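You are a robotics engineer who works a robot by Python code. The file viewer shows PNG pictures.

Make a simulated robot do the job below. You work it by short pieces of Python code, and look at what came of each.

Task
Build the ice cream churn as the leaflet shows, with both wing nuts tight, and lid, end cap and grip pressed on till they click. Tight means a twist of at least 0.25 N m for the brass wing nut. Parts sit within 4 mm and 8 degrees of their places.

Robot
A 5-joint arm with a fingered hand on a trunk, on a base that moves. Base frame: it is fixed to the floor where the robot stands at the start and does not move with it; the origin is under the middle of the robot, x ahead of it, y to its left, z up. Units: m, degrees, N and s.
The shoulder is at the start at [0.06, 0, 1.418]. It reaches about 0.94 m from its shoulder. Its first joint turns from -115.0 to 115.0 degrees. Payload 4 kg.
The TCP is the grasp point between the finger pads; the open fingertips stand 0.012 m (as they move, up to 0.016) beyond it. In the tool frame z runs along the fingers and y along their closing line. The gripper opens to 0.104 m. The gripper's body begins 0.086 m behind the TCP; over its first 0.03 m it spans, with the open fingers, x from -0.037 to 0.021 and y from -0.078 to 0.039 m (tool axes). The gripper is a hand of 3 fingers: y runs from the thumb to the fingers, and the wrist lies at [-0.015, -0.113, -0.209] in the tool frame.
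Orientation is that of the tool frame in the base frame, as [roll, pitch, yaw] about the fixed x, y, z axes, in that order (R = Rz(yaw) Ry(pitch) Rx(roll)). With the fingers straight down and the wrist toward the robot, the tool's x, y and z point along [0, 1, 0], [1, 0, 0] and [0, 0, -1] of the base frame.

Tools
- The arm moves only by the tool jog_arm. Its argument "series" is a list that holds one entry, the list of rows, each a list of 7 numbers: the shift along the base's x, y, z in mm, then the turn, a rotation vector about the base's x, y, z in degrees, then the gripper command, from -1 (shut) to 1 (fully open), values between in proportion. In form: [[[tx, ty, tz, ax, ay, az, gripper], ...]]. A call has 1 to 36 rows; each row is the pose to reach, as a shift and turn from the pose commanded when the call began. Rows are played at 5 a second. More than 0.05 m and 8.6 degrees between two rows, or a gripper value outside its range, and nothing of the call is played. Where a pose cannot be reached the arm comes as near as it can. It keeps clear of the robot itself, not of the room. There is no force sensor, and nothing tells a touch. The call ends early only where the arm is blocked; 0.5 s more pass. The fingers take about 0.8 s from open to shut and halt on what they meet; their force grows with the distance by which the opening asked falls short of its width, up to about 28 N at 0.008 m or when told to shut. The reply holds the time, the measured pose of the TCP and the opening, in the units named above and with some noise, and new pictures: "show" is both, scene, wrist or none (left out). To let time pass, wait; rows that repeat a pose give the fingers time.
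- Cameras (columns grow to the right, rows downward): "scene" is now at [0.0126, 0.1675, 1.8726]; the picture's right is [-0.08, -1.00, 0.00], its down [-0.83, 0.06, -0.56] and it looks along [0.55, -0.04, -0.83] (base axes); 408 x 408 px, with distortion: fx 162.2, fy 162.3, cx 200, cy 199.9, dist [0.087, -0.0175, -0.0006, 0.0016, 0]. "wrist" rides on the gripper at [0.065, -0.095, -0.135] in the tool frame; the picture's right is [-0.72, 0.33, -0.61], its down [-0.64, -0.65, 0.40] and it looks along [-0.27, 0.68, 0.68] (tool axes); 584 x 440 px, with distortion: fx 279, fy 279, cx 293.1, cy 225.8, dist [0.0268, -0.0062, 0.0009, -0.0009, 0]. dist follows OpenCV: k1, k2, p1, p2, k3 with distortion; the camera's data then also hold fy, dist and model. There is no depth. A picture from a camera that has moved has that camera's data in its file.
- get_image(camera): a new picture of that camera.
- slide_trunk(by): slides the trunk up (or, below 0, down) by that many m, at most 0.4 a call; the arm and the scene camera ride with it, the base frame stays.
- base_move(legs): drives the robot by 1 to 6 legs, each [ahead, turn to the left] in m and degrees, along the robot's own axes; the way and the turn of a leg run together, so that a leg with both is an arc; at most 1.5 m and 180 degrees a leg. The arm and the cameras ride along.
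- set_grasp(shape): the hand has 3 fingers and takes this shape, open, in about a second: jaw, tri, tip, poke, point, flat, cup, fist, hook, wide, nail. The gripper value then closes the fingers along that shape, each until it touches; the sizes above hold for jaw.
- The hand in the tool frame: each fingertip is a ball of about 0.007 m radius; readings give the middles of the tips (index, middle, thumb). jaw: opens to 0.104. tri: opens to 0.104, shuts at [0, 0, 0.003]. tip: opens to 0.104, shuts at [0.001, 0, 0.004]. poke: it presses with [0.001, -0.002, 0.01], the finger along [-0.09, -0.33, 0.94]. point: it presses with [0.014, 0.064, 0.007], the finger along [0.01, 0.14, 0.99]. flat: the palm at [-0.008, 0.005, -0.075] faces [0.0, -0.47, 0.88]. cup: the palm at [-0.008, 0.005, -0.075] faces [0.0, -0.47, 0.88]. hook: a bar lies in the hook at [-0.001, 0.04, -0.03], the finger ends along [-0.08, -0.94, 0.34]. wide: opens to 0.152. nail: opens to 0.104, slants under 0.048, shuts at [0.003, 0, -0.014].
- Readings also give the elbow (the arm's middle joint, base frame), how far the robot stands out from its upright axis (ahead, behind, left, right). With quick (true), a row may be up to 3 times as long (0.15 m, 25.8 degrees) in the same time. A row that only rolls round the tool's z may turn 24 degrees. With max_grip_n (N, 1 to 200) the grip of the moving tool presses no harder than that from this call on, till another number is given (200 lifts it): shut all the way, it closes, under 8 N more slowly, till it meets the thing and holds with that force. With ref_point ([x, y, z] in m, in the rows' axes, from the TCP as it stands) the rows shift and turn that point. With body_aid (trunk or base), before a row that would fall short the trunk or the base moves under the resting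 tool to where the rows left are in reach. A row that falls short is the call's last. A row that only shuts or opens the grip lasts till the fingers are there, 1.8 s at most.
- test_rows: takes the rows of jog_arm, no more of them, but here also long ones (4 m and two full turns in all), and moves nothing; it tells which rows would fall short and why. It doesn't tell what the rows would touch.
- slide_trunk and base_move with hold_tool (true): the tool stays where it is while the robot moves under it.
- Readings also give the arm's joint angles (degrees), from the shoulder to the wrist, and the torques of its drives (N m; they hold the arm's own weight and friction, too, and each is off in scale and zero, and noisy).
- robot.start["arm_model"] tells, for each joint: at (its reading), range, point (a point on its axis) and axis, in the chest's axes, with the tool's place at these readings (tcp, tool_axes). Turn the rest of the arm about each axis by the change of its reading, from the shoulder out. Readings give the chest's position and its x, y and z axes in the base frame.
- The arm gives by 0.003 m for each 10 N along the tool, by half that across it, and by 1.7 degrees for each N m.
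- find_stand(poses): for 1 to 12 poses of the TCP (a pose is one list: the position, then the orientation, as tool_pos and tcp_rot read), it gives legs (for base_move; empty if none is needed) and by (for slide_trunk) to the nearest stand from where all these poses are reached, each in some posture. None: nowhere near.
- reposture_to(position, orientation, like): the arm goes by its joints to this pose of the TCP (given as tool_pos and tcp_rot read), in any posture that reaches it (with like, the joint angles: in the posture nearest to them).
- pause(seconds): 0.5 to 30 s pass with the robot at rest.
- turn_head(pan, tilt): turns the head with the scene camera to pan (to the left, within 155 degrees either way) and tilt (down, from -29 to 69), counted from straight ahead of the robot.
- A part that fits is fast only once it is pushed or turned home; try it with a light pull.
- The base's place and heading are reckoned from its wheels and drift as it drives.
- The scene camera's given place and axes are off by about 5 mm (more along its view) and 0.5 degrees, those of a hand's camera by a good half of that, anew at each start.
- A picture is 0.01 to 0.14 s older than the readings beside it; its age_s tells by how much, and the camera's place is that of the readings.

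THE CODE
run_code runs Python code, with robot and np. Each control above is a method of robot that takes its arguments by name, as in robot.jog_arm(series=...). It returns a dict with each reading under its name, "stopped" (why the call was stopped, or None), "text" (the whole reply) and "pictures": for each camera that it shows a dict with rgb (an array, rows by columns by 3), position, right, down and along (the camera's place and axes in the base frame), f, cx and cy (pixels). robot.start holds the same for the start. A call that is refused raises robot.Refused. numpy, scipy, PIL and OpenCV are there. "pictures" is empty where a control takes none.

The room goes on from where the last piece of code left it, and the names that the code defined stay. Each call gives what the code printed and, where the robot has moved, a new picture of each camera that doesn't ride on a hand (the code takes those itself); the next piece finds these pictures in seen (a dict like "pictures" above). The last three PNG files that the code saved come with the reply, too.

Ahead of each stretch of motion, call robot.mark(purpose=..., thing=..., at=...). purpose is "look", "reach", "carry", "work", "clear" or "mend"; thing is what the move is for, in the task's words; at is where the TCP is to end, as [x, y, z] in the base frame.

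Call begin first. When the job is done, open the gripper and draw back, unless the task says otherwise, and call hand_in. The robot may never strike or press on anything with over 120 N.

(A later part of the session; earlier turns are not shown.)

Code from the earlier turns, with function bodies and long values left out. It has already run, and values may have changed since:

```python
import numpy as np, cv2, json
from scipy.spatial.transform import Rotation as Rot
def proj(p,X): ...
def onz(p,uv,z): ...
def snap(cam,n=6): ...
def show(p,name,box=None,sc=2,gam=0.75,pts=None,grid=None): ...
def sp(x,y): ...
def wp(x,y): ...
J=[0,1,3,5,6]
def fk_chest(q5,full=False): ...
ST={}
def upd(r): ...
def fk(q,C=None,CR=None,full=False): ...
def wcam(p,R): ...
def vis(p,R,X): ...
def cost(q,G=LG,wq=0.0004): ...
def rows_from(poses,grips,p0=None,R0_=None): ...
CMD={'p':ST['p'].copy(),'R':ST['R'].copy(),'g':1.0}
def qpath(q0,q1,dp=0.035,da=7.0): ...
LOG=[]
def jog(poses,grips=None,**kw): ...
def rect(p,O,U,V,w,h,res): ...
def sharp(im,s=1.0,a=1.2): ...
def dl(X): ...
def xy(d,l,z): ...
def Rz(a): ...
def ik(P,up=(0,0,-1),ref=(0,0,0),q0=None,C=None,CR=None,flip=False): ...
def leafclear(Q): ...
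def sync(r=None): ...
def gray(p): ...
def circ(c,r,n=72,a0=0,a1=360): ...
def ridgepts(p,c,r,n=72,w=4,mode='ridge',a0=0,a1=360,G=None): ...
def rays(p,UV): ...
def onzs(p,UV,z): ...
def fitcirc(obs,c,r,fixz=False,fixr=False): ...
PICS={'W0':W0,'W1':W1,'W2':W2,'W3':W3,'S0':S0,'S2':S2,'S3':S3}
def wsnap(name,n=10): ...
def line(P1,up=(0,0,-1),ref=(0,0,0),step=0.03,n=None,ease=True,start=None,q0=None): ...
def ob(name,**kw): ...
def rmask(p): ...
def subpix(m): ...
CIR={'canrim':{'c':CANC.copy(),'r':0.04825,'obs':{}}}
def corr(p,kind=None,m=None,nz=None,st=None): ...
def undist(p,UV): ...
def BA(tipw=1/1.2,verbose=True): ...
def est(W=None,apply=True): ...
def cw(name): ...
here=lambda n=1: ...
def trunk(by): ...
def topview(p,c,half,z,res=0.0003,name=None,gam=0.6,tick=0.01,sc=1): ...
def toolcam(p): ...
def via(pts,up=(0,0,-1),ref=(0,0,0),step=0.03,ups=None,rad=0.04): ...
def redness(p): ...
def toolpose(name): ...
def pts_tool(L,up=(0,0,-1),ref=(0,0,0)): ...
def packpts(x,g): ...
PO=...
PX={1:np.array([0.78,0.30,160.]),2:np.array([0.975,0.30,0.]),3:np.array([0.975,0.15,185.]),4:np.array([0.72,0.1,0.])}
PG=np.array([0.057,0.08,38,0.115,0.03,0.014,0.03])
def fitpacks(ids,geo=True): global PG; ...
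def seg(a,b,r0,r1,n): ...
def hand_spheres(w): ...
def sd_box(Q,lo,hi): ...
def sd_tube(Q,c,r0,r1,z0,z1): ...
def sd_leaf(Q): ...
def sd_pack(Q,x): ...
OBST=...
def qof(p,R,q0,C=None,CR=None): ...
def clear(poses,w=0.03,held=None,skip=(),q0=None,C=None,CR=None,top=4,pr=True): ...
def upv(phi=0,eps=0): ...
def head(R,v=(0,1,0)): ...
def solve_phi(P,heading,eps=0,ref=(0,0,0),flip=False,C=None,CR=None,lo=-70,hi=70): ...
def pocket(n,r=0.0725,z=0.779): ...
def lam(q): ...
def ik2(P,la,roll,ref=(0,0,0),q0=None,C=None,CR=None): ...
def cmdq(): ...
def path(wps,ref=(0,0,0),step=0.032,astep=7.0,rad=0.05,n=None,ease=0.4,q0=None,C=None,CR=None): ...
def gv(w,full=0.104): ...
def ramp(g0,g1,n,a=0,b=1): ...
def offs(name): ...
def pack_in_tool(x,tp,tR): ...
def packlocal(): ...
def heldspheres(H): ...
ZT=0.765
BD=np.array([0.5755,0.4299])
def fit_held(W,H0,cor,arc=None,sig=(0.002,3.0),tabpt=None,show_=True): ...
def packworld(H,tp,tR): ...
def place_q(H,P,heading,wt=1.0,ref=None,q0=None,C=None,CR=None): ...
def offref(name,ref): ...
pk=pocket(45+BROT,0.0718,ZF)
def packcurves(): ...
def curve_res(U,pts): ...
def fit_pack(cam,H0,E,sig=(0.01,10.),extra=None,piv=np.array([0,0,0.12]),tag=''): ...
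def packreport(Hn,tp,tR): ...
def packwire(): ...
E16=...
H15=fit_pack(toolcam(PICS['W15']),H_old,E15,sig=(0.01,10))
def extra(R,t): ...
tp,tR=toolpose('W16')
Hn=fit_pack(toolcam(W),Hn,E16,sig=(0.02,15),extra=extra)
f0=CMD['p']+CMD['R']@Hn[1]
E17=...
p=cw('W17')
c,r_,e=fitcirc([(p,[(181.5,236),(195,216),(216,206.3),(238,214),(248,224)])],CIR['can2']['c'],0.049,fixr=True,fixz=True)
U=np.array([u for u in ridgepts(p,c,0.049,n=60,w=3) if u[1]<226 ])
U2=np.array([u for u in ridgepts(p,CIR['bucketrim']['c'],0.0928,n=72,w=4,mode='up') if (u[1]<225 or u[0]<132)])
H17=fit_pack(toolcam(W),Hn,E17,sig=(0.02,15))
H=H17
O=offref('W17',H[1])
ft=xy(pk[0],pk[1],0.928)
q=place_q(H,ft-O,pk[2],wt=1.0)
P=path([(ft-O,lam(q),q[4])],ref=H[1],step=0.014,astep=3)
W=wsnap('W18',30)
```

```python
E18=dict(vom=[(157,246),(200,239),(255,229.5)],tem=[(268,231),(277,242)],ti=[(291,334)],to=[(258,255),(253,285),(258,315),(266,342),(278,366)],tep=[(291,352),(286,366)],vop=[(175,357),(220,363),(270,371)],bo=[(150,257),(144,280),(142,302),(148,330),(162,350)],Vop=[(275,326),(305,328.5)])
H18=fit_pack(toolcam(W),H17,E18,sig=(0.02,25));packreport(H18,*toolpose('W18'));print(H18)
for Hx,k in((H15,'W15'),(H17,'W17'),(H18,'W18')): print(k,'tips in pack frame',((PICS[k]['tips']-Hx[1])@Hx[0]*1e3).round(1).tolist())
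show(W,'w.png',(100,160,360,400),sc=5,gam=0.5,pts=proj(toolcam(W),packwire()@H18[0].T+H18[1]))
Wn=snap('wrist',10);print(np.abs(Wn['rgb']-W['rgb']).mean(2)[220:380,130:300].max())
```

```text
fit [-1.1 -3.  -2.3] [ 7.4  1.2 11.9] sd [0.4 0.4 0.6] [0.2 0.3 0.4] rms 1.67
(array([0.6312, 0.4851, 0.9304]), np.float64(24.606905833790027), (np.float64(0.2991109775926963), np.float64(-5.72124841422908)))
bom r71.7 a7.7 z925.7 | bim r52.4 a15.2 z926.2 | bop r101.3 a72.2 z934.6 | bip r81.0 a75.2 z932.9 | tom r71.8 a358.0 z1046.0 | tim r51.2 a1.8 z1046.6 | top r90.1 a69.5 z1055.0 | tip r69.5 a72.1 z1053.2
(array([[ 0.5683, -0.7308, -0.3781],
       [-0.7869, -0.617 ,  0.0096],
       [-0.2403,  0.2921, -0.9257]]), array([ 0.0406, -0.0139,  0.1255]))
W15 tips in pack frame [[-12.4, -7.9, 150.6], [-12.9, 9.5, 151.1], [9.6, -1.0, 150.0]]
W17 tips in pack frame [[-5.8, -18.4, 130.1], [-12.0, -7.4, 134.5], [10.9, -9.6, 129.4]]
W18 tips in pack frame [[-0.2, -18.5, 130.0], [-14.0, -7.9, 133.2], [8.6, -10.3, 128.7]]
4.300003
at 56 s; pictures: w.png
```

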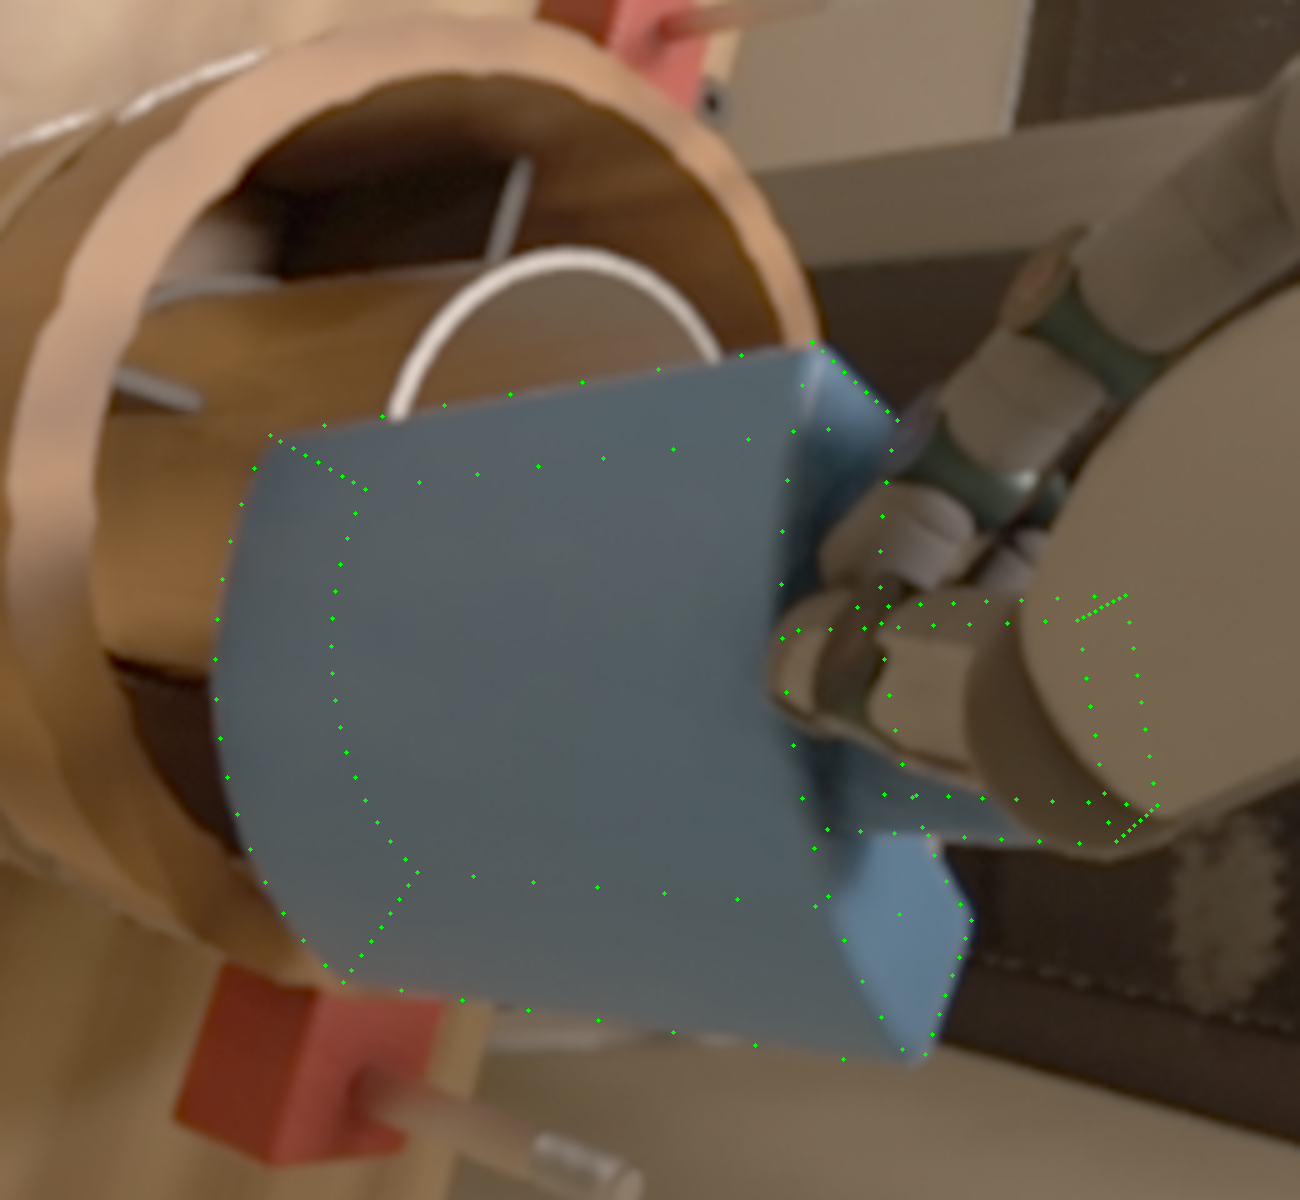

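```python
H=H18;O=offref('W18',H[1]);print(O)
SD=xy(0.728,0.510,ZT)
q=place_q(H,SD-O,None,wt=1.0)
f0=CMD['p']+CMD['R']@H[1]
OBST['lid']=lambda Q:sd_tube(Q,[0.83,0.556],0,0.053,ZT,0.785)
P=path([f0+[0,0,0.006],(xy(0.728,0.510,0.935)-O,lam(q),q[4]),SD-O+[0,0,0.03]],ref=H[1],step=0.032,rad=0.025);print(len(P))
print(clear(P,0.006,heldspheres(H),skip=()))
P+=path([SD-O+[0,0,0.002]],ref=H[1],n=3,q0=path.q)
robot.mark(purpose='mend',thing='ice pack',at=list(map(float,P[-1][0])))
jog(P,-1,max_grip_n=12);print(ST['fingertips'])
W=wsnap('W19',20);packreport(H,*toolpose('W19'))
show(W,'w.png',(100,160,360,400),sc=5.5,gam=0.5,grid=20,pts=proj(toolcam(W),packwire()@H[0].T+H[1]))
```

```text
[ 0.0012 -0.0012 -0.0021]
place [-31.  106.6  12.3  99.3 146.7] tilt [-4.5 -0.9] yaw err 0.0 pos [-0. -0.  0.]
8
clear: [('can', 24, 0, [0.057, 0.016, 0.107]), ('bucket', 25, 1, [0.057, 0.016, 0.107]), ('table', 30, 7, [0.057, 0.016, 0.107]), ('studL', 40, 0, [0.005, -0.028, 0.128])]
0.02443091793679451
t 58.8 stop None pos [0.8168 0.2937 0.8979] err mm [-1.2 -1.2 -2. ] deg [ 0.3 -0.1  0. ] w 0.0037 q [-30.7 109.9   5.9 102.2 146.2] tq [  1.54 -18.13  -6.09   0.1   -0.05] chest [0.2538 0.1655 1.3781]
[[0.0054, -0.0023, 0.0002], [-0.0079, 0.0058, 0.003], [0.0016, -0.0163, 0.0045]]
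W19 vs cmd: read [-1.2 -1.2 -2. ] [ 0.31 -0.13  0.03] cam [ 0.5 -2.5 -1.1] [ 0.29 -0.1   0.18] fk [ 0.3 -1.3 -1.4] [ 0.34 -0.14  0.07]
(array([0.7276, 0.5093, 0.7682]), np.float64(17.98567477950528), (np.float64(-4.173090296084556), np.float64(-2.3393164743713393)))
bom r165.3 a11.2 z767.0 | bim r147.4 a15.2 z765.8 | bop r181.0 a43.0 z768.5 | bip r160.5 a41.6 z766.9 | tom r155.7 a10.0 z887.5 | tim r137.6 a14.2 z886.3 | top r171.2 a43.8 z889.0 | tip r150.7 a42.4 z887.4
at 59 s; pictures: scene, w.png
```

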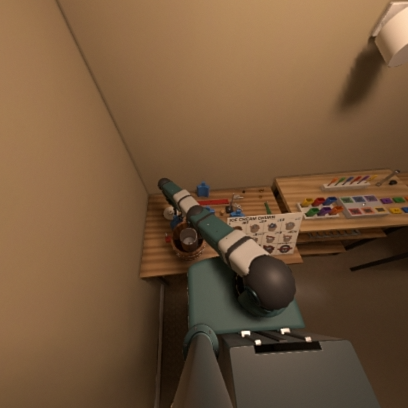

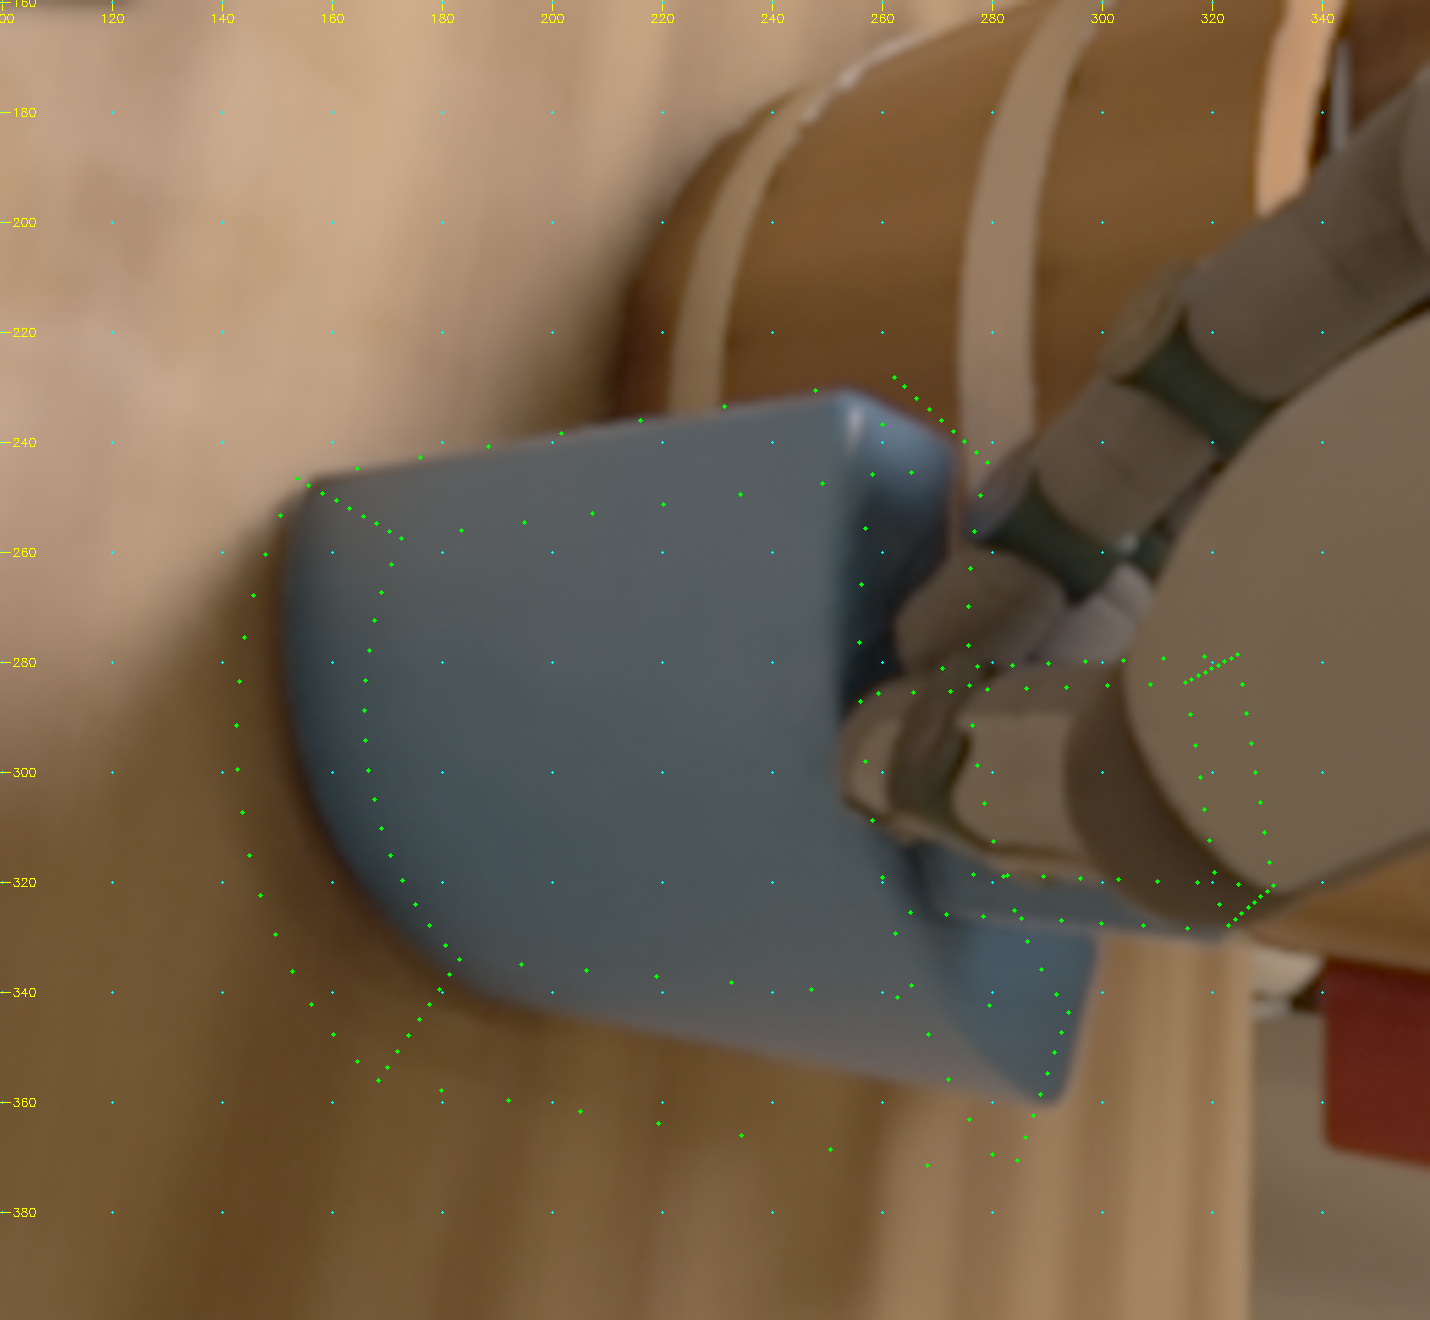

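```python
q=cmdq();print(q,lam(q))
P=here(2)+path([CMD['p']+[0,0,0.05],(xy(0.725,0.505,1.035),-37.3,168)],step=0.03,q0=np.array([q[0],q[1]-3,q[2]+6,q[3]-3,q[4]]))
print([ (p-CMD['p']).round(3).tolist() for p,R in P])
```

```text
[-30.878  109.1073   7.2453 101.8723 146.5751] -38.224912012651174
[[0.0, 0.0, 0.0], [0.0, 0.0, 0.0], [0.0, 0.0, 0.022], [0.001, 0.001, 0.053], [0.004, 0.005, 0.085], [0.008, 0.009, 0.114], [0.01, 0.013, 0.135]]
at 59 s; pictures: none, as the robot has not moved
```

```python
jog(P,[gv(0.02),gv(0.04)]+[gv(0.045)]*(len(P)-2),max_grip_n=200)
r=upd(robot.set_grasp(shape='tip'));CMD['g']=1.0;print(r['fingertips'],r['width'])
trunk(-0.07)
W=wsnap('W20',20);p=cw('W20')
PX[3]=np.array([0.722,0.503,28.])
show(W,'w.png',(60,140,400,420),sc=4.2,gam=0.5,grid=20,pts=proj(p,packpts(PX[3],PG)['wire']))
```

```text
t 60.9 stop None pos [0.8206 0.2927 0.9109] err mm [  -7.7  -14.7 -124.1] deg [12.5  4.7 14.4] w 0.0474 q [-30.6 111.1   1.5 105.6 146.2] tq [  0.82 -19.57  -6.62   0.26  -0.08] chest [0.2543 0.1655 1.3779]
[[0.0005, 0.0544, 0.0037], [-0.0089, -0.0053, -0.0435], [0.0001, -0.0585, 0.0007]] 0.0936
trunk None [0.2515 0.1639 1.3109] err [  -8.6  -12.9 -106.5] t 63.2
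W20 vs cmd: read [  -8.6  -12.9 -106.5] [12.18  5.43 14.22] cam [  -9.5  -13.1 -105.9] [11.97  5.47 14.26] fk [  -8.2  -13.8 -106. ] [12.13  5.48 14.15]
at 64 s; pictures: scene, w.png
```

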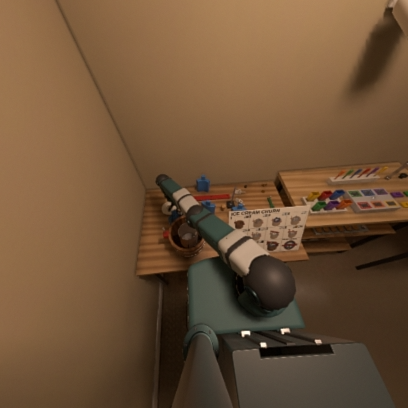

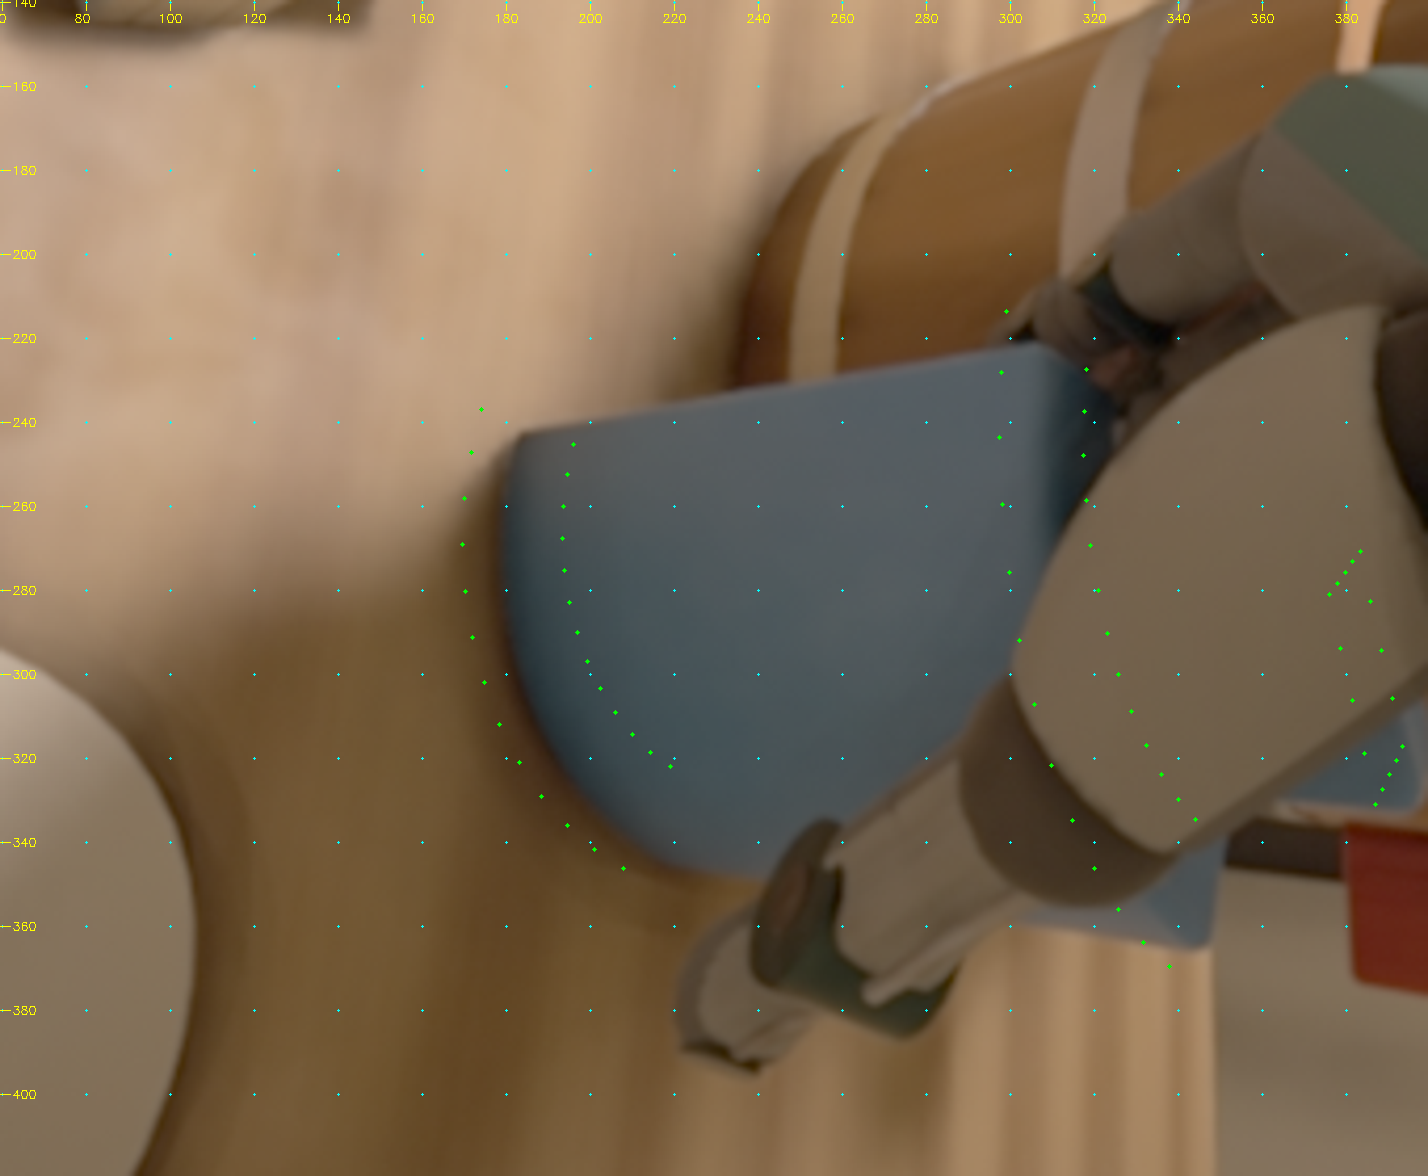

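```python
print(LOG[-1]);print(ST['joint torques'],ST['q'],ST['p'],ST['fingertips'])
robot.mark(purpose='mend',thing='ice pack',at=[0.82,0.293,0.98])
r=upd(robot.slide_trunk(by=0.135));print(r['text'])
W=wsnap('W21',20);p=cw('W21')
show(W,'w.png',(60,140,400,420),sc=4.2,gam=0.5,grid=20,pts=proj(p,packpts(PX[3],PG)['wire']))
```

```text
clock: 60.9
tool_pos: [0.8206, 0.2927, 0.9109]
tcp_rot: [-176.3, 20.1, -47.3]
width: 0.0474
shape: jaw
fingertips: [[0.006, 0.0325, 0.004], [-0.0106, 0.0294, 0.0043], [-0.0001, -0.0317, 0.0037]]
joint angles: [-30.6, 111.1, 0.0, 1.5, 0.0, 105.6, 146.2]
joint torques: [0.82, -19.57, 0.66, -6.62, 0.02, 0.26, -0.08]
elbow: [0.6047, 0.2325, 1.2197]
out of reach, approached as far as the arm can: row 3 (row 3: joint 3 at its end (1 is at the shoulder); short by 0.008 m and 0.0 degrees)
joints allow a turn about the tool's z of: [0.0, 0.0]
trunk travel left (down, up): [-0.893, 0.097]
robot x, y, heading: [0.2497, 0.1667, -15.3]
stands out: [0.681, 0.286, 0.389, 0.326]
chest position: [0.2543, 0.1655, 1.3779]
chest axes: [[0.9633, -0.2686, 0.0], [0.2686, 0.9633, -0.0001], [0.0, 0.0001, 1.0]]
head pan, tilt: [-4.3, 56.2]
[-2.54, -3.24, 0.58, -0.01, 0.01, -3.9, -0.15] [-30.8 109.6   2.5 107.2 146.7] [0.8197 0.2945 0.8585] [[0.0005, 0.0544, 0.0037], [-0.0083, -0.0026, -0.0501], [-0.0002, -0.0602, 0.0013]]
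clock: 66.1
tool_pos: [0.8206, 0.2937, 0.9758]
tcp_rot: [-176.2, 20.0, -47.3]
width: 0.0936
shape: tip
fingertips: [[0.0005, 0.0552, 0.004], [-0.0089, -0.0041, -0.0474], [-0.0002, -0.0602, 0.0013]]
joint angles: [-30.7, 111.1, 0.0, 1.7, 0.0, 105.5, 146.3]
joint torques: [-0.01, -19.7, 0.65, -7.27, 0.02, 0.36, -0.03]
elbow: [0.6032, 0.23, 1.2899]
trunk travel left (down, up): [-0.958, 0.032]
robot x, y, heading: [0.2497, 0.1667, -15.3]
stands out: [0.681, 0.286, 0.39, 0.326]
chest position: [0.2542, 0.1654, 1.4434]
chest axes: [[0.9633, -0.2685, -0.0002], [0.2685, 0.9633, -0.0003], [0.0003, 0.0002, 1.0]]
head pan, tilt: [-4.3, 56.2]
W21 vs cmd: read [ -7.7 -13.7  10.8] [12.42  4.58 14.41] cam [ -8.  -14.6  12.6] [12.46  4.81 14.57] fk [ -8.5 -13.7  10.3] [12.45  4.75 14.48]
at 67 s; pictures: scene, w.png
```

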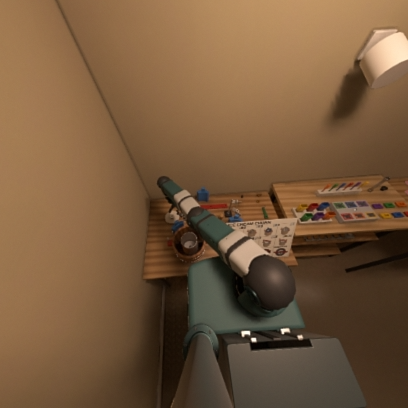

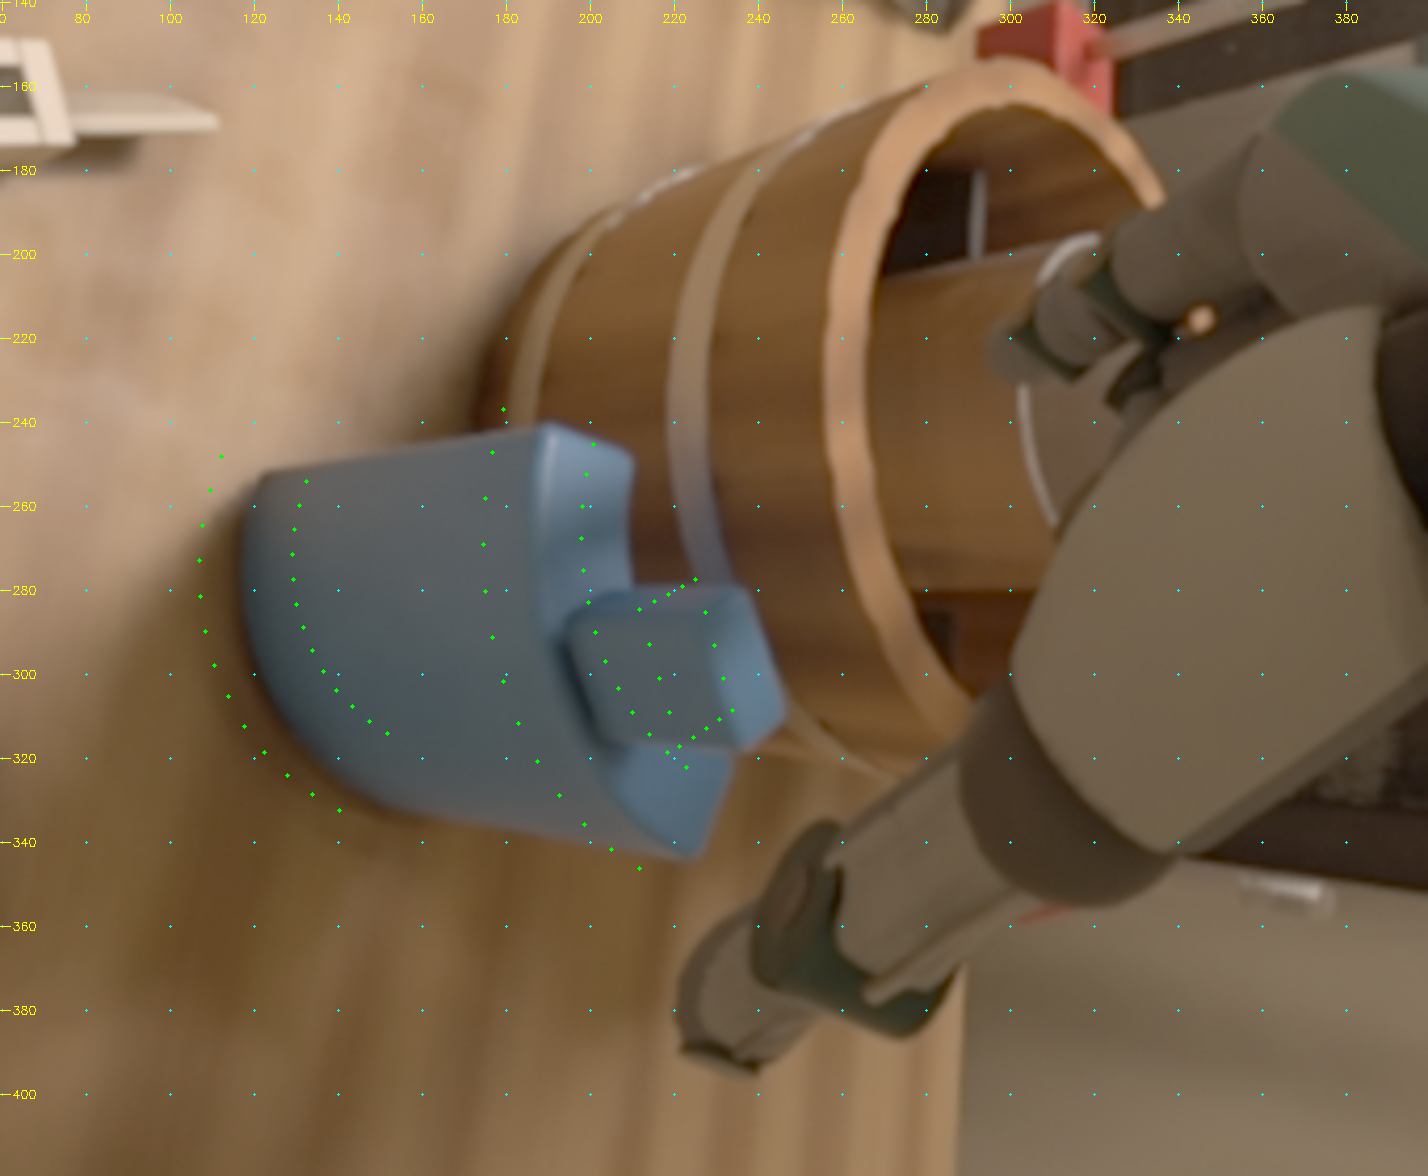

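```python
def jog(poses,grips=None,tol=0.007,**kw):
    if grips is None: grips=CMD['g']
    if np.isscalar(grips): grips=[grips]*len(poses)
    assert len(grips)==len(poses)
    for i in range(0,len(poses),36):
        rows=rows_from(poses[i:i+36],grips[i:i+36])
        if len(rows)>2 or np.abs(np.array(rows)[:,:6]).max()>0:
            t=robot.test_rows(series=[rows])['text']
            if not t.startswith('every row is in reach'): raise RuntimeError('not moved: '+t)
        r=upd(robot.jog_arm(series=[rows],**kw))
        p,R=poses[i:i+36][-1];CMD.update(p=p.copy(),R=R.copy(),g=grips[i:i+36][-1])
        LOG.append(r['text'])
        e=ST['p']-p;er=np.degrees(Rot.from_matrix(ST['R']@R.T).as_rotvec())
        print('t',r.get('clock'),'dl',dl(ST['p']),'err',(e*1000).round(1),er.round(1),'w',ST['width'],'q',ST['q'],'tq',np.array(ST['joint torques'])[J],'zc',ST['C'][2])
        if r['stopped'] or 'out of reach' in r['text']: est();raise RuntimeError(r['text'])
        if np.linalg.norm(e)>tol: raise RuntimeError('pose error %s'%e)
    return r
est();CMD['p']=CMD['p']+[0,0,0.001]
PO[3]={'W21':dict(tom=(188.5,239.5),tim=(211,247.5),bom=(122,252),top=(225,344.5),Tim=(236.5,278.5),Tip=(247,310),Top=(236,319),Tom=(226.5,285.5)),'W20':dict(bom=(184,243),tom=(307,221),top=(347,365.5))}
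fitpacks([3],geo=False)
OBST['pack3']=lambda Q:sd_pack(Q,PX[3])
TIPREF=np.array([0.0004,-0.001,0.003])
g3=xy(PX[3][0],PX[3][1],ZT+0.160-0.010)
ph=solve_phi(g3,PX[3][2],ref=TIPREF);qg=solve_phi.q;print(ph,qg)
q=cmdq();print(q)
q0=q.copy();q0[2]=max(q0[2],2.5)
qm=ik2(g3+[0,0,0.10],0,75,TIPREF,q0=qg)[0];qe=ik2(g3+[0,0,0.05],lam(qg),qg[4],TIPREF,q0=qg)[0];print(qm,qe)
P=qpath(q0,qe,da=8);print(len(P));clear(P,0.09,q0=q0);print([dl(p).round(3).tolist() for p,R in P[::3]])
print(robot.test_rows(series=[rows_from(P,0.0)])['text'])
```

```text
{1: array([  0.7561,   0.2893, 159.5134]), 2: array([ 0.9704,  0.2994, -8.2738]), 3: array([ 0.7099,  0.5038, 30.9818]), 4: array([  0.7178,   0.0965, -12.8092])} [ 0.0606  0.0816 36.1265  0.1209  0.0248  0.0126  0.0394] rms 1.186915546917207
-0.26403089463458307 [-31.7097  78.2224  95.7757 -31.0162  -0.4303]
[-30.6446 111.4594   0.6484 106.1503 146.2686]
[-28.9441  65.4748  87.2299  27.2954  75.    ] [-31.7096  70.0155 102.6442 -29.6779  -0.4303]
27
clear: [('pack3', 9, 8, [-0.012, 0.054, -0.01]), ('bucket', 33, 4, [-0.012, 0.054, -0.01]), ('can', 65, 25, [0.0, -0.053, -0.01]), ('lid', 86, 12, [0.007, 0.054, -0.01])]
[[0.716, 0.489, 0.965], [0.728, 0.506, 0.945], [0.74, 0.524, 0.925], [0.746, 0.538, 0.911], [0.746, 0.545, 0.904], [0.741, 0.544, 0.907], [0.733, 0.535, 0.918], [0.724, 0.523, 0.936], [0.715, 0.511, 0.956]]
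every row is in reach
fingertips at the last pose, as now bent (base frame): [[0.868, 0.326, 0.964], [0.813, 0.301, 1.014], [0.757, 0.294, 0.966]]
at 70 s; pictures: scene
```

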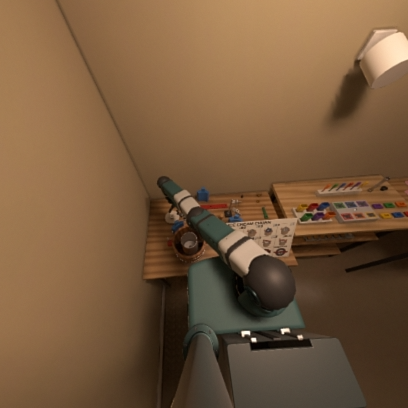

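```python
def qvia(qs,dp=0.035,da=7.8):
    qs=np.array(qs,float);w=np.array([1.5,1.5,1,0.7,1.0])
    D=[qs[0]]
    for i in range(1,len(qs)-1):
        a=qs[i]+(qs[i-1]-qs[i])*0.4;b=qs[i]+(qs[i+1]-qs[i])*0.4;D+=[(1-t)**2*a+2*t*(1-t)*qs[i]+t*t*b for t in np.linspace(0,1,12)]
    D.append(qs[-1]);D=np.array(D);DD=np.vstack([np.linspace(a,b,10,endpoint=False) for a,b in zip(D,D[1:])]+[D[-1:]]);F=[fk(q) for q in DD]
    S=np.r_[0,np.cumsum([max(np.linalg.norm(a[0]-b[0])/dp,np.degrees(Rot.from_matrix(a[1]@b[1].T).magnitude())/da,np.abs(u-v).max()/12) for a,b,u,v in zip(F,F[1:],DD,DD[1:])])]
    n=int(np.ceil(S[-1]));return [fk([np.interp(t,S,DD[:,j]) for j in range(5)]) for t in np.linspace(0,S[-1],n+1)[1:]]
ph=solve_phi(xy(pk[0],pk[1],0.93),pk[2],ref=TIPREF);qp=solve_phi.q;print(ph,qp)
qa=ik2(g3+[0,0,0.10],-30,135,TIPREF,q0=qg)[0];qm=ik2(g3+[0,0,0.11],5,60,TIPREF,q0=qg)[0];qe=ik2(g3+[0,0,0.05],lam(qp),qp[4],TIPREF,q0=qg)[0]
P=qvia([q0,qa,qm,qe]);print(len(P),[dl(p).round(3).tolist() for p,R in P[::3]]);assert clear(P,0.09,q0=q0)>0.015
robot.mark(purpose='reach',thing='ice pack',at=list(map(float,g3)))
jog(P,ramp(1,gv(0.04),len(P),0.5,0.9));print(ST['fingertips'])
W=wsnap('W22',20);p=cw('W22')
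show(W,'w.png',(60,160,400,420),sc=4.2,gam=0.5,grid=20,pts=proj(p,packpts(PX[3],PG)['wire']))
```

```text
-7.5958324029294975 [-35.6277  74.3499 112.5503 -44.5799 -12.4875]
25 [[0.723, 0.495, 0.976], [0.721, 0.507, 1.004], [0.716, 0.511, 1.012], [0.716, 0.512, 1.015], [0.713, 0.51, 1.016], [0.709, 0.507, 1.007], [0.707, 0.507, 0.99], [0.708, 0.507, 0.975], [0.711, 0.504, 0.968]]
clear: [('pack3', 59, 19, [-0.012, 0.054, -0.01]), ('bucket', 61, 24, [0.0, -0.053, -0.01]), ('can', 67, 24, [0.0, -0.053, -0.01]), ('studL', 91, 19, [0.0, -0.053, -0.01])]
t 75.7 dl [0.7098 0.5044 0.9674] err [-0.9  0.1 -0.6] [ 0.  -0.1  0. ] w 0.0394 q [-32.6  70.3 102.5 -30.4 -12.4] tq [  0.45 -17.38  -2.94  -0.53  -0.02] zc 1.4434
[[0.0001, 0.0272, 0.0038], [-0.0089, -0.0041, -0.0474], [0.0, -0.0282, 0.0036]]
W22 vs cmd: read [-0.9  0.1 -0.6] [ 0.04 -0.09  0.03] cam [ 1.9  0.  -0.9] [-0.   -0.13 -0.04] fk [-0.4 -0.2 -2. ] [ 0.03  0.08 -0.08]
at 76 s; pictures: scene, w.png
```

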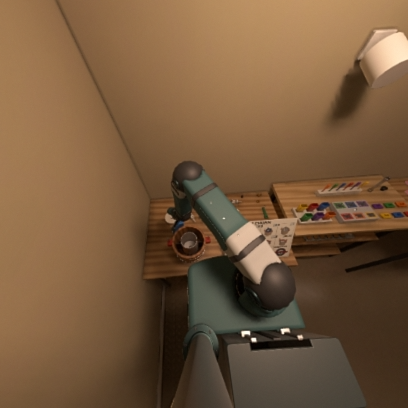

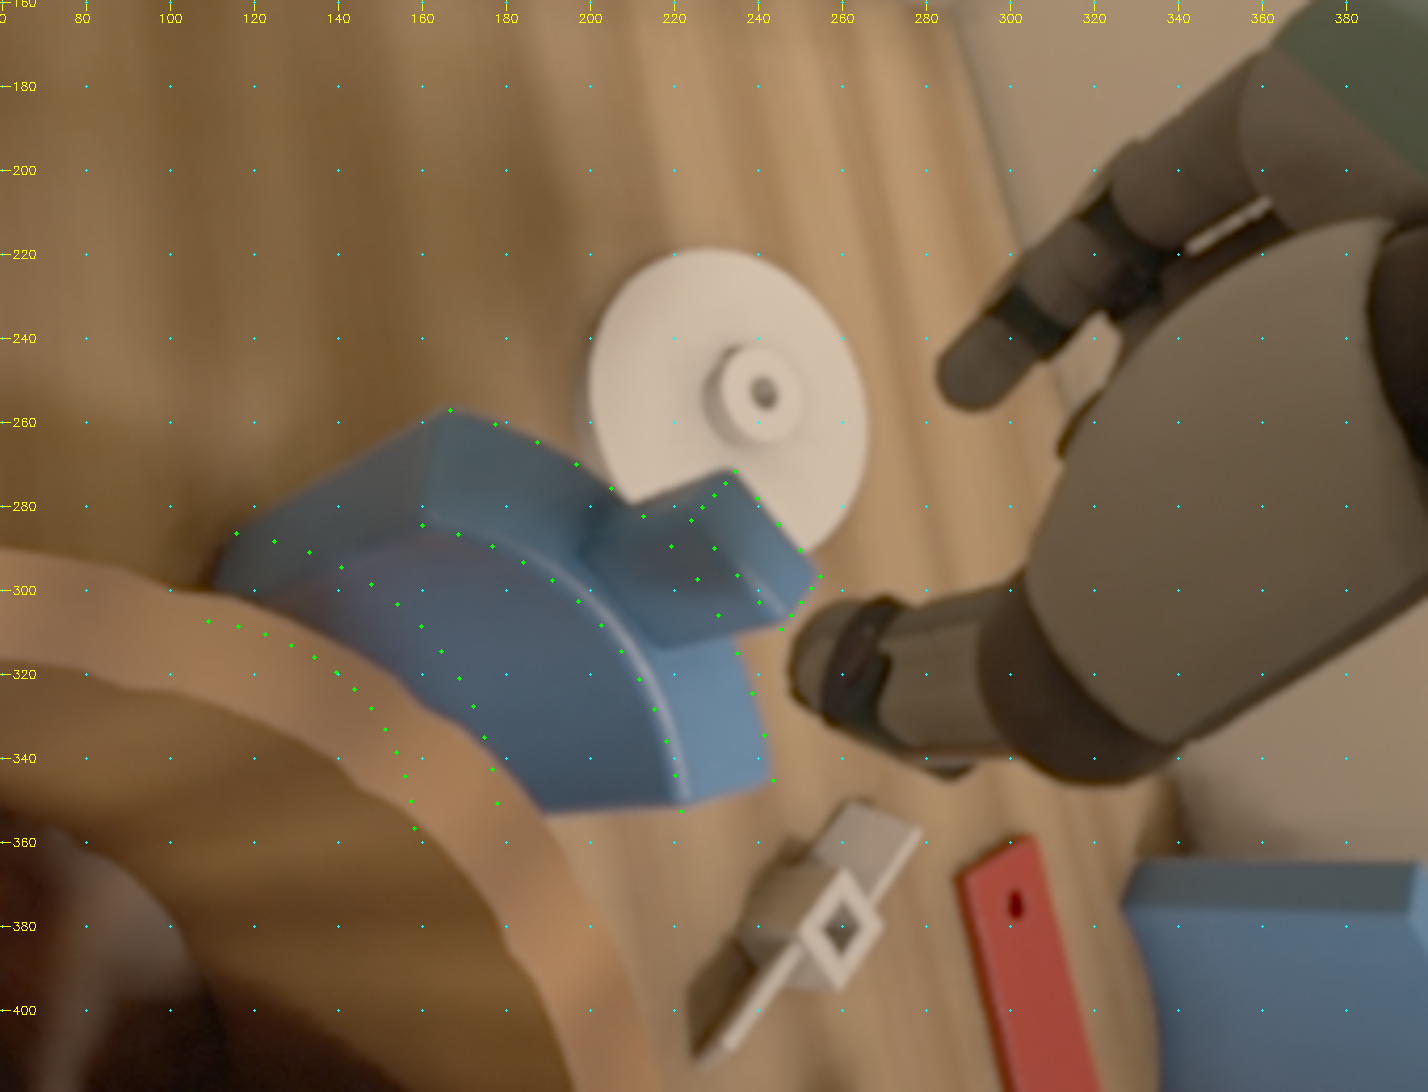

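```python
ob('lidhole',W22=(241.5,253));ob('padC',W22=(259.7,380.5),W12=(306.3,280.5));ob('brL',W22=(301.3,375))
O=0.6*offref('W22',TIPREF)+0.4*(ST['p']-CMD['p']);print(O)
P=path([g3-O],ref=TIPREF,n=3)
jog(P+P[-1:],[gv(0.034)]*3+[-1],max_grip_n=20);print(ST['fingertips'])
H=pack_in_tool(PX[3],CMD['p']+O,CMD['R']);del OBST['pack3']
robot.mark(purpose='carry',thing='ice pack',at=list(map(float,xy(pk[0],pk[1],0.93))))
P=path([xy(PX[3][0],PX[3][1],0.945)-O,xy(pk[0],pk[1],0.945)-O],ref=H[1],rad=0.02);assert clear(P,0.012,heldspheres(H),skip=('table',))>0.005
jog(P,-1);print(ST['fingertips'])
W=wsnap('W23',20);packreport(H,*toolpose('W23'))
show(W,'w.png',(100,160,360,400),sc=5.5,gam=0.5,grid=20,pts=proj(toolcam(W),packwire()[::2]@H[0].T+H[1]))
```

```text
[ 0.0008  0.     -0.0008]
t 78.4 dl [0.7084 0.5054 0.9168] err [-1.2  1.5 -2. ] [0.2 0.  0. ] w 0.008 q [-32.7  78.4  95.8 -31.8 -12.2] tq [  0.43 -18.12  -2.52  -0.65  -0.05] zc 1.4434
[[0.0012, 0.0104, 0.0042], [-0.0092, -0.0041, -0.0528], [-0.0008, -0.0129, 0.0031]]
clear: [('can', 23, 8, [-0.015, -0.017, 0.145]), ('bucket', 29, 0, [0.056, -0.004, 0.136]), ('studL', 34, 8, [0.056, -0.004, 0.136]), ('lugs', 43, 8, [0.056, -0.004, 0.136])]
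t 80.8 dl [0.6266 0.4802 1.0988] err [-0.2 -0.5 -0. ] [-0.1  0.1 -0.1] w 0.0073 q [-35.6  44.7 130.7 -32.9 -12.3] tq [ -0.05 -14.74  -2.97  -0.81  -0.05] zc 1.4434
[[0.0012, 0.0104, 0.0042], [-0.0097, -0.0031, -0.0579], [0.0014, -0.0117, 0.0029]]
W23 vs cmd: read [-0.2 -0.5 -0. ] [-0.05  0.08 -0.14] cam [0.7 1.  0.9] [0.03 0.07 0.05] fk [ 0.2 -0.5 -0.8] [ 0.05  0.22 -0.21]
(array([0.6262, 0.4812, 0.9467]), np.float64(34.059908101815786), (np.float64(0.07787765160725582), np.float64(-0.011012020566377984)))
bom r73.8 a6.6 z946.6 | bim r53.2 a10.1 z946.7 | bop r90.3 a77.6 z946.7 | bip r69.6 a79.8 z946.7 | tom r74.0 a6.6 z1067.6 | tim r53.3 a10.0 z1067.6 | top r90.3 a77.5 z1067.7 | tip r69.6 a79.6 z1067.7
at 81 s; pictures: scene, w.png
```

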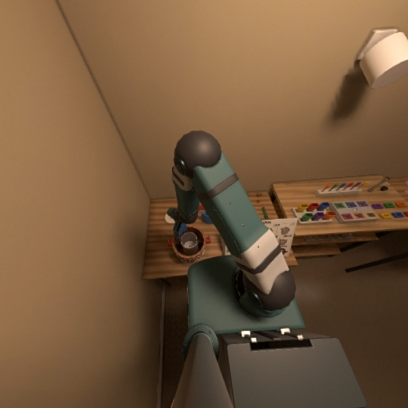

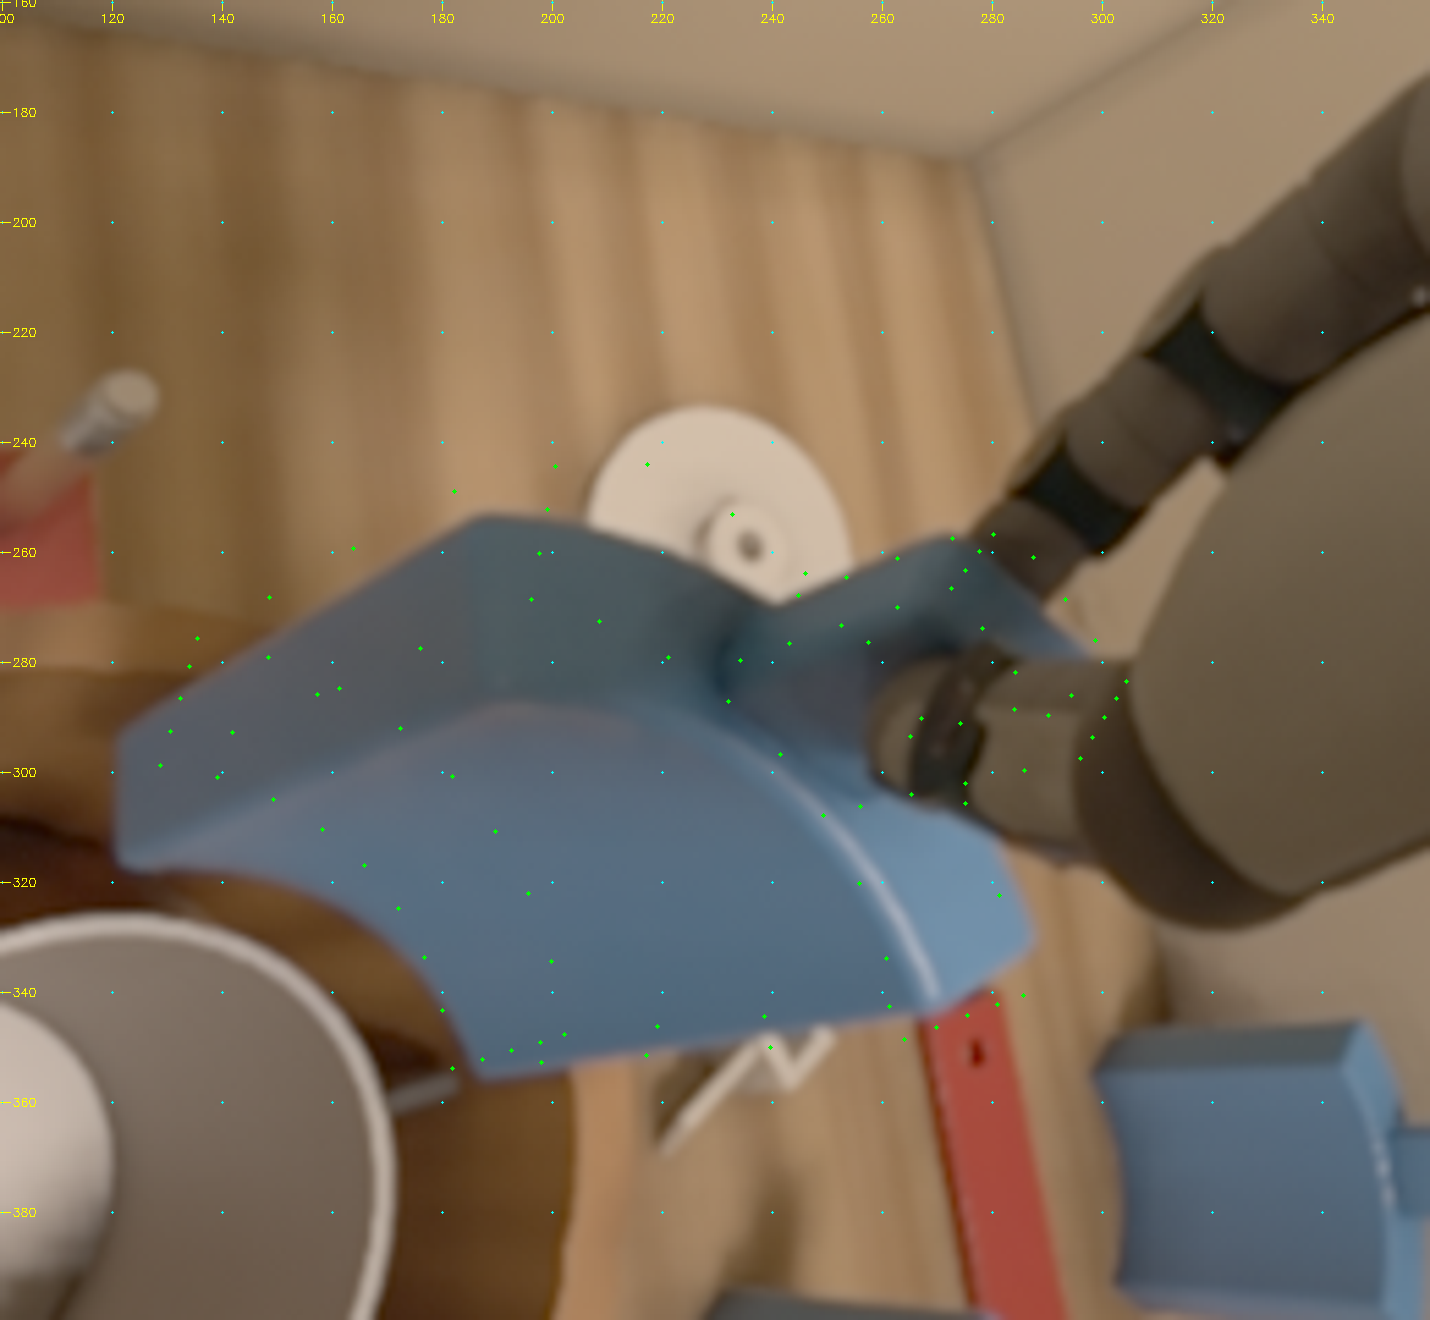

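```python
E23=dict(vop=[(125,291),(155,272),(182,255)],bep=[(120.5,298),(120.5,312)],bi=[(130,318),(150,321),(168,330),(181,345)],vim=[(195,355.3),(230,349.5),(262,344)],tem=[(275,340.5),(285,334)],to=[(195,253.5),(215,258),(235,266.5),(283,316)],Vop=[(250,264.5),(268,257.5)],To=[(283,264),(294,275)])
H=fit_pack(toolcam(W),H,E23,sig=(0.01,15));packreport(H,*toolpose('W23'));print(H,((W['tips']-H[1])@H[0]*1e3).round(1))
p=cw('W23');ob('studLtop',W23=(123,231.3));ob('lidhole',W23=(236,259));ob('brL',W23=(277,351))
c=xy(*BD,0.9247);U=np.array([u for u in ridgepts(p,c,0.049,n=60,w=4)]);print('can',dl(fitcirc([(p,U)],c,0.049,fixr=True,fixz=True)[0]))
print('far rib',dl(onz(p,(172,361),0.871)),dl(onz(p,(182.5,356.5),0.871)))
show(W,'w.png',(20,180,320,440),sc=4.5,gam=0.5,pts=np.vstack([proj(toolcam(W),packwire()@H[0].T+H[1]),U]))
```

```text
fit [ 1.9 -2.4  2.3] [  0.7  -1.  -13.5] sd [0.4 0.5 0.9] [0.2 0.2 0.4] rms 0.75
(array([0.6218, 0.4754, 0.9443]), np.float64(47.33620850338033), (np.float64(0.8418155178377631), np.float64(2.4850508538839717)))
bom r78.7 a6.6 z945.4 | bim r57.8 a5.0 z945.9 | bop r74.6 a84.3 z943.6 | bip r53.6 a84.6 z944.6 | tom r81.2 a10.2 z1066.2 | tim r60.2 a9.8 z1066.7 | top r80.0 a83.4 z1064.4 | tip r59.0 a83.4 z1065.4
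(array([[ 0.053 ,  0.9925, -0.1106],
       [ 0.998 , -0.0488,  0.0401],
       [ 0.0344, -0.1125, -0.9931]]), array([ 0.0195, -0.0082,  0.1542])) [[ 12.5  -2.2 151.7]
 [ -3.7  -5.4 214. ]
 [ -9.6  -0.8 152.1]]
can [0.5748 0.4282 0.9247]
far rib [0.6502 0.4265 0.871 ] [0.6629 0.4273 0.871 ]
at 81 s; pictures: w.png
```

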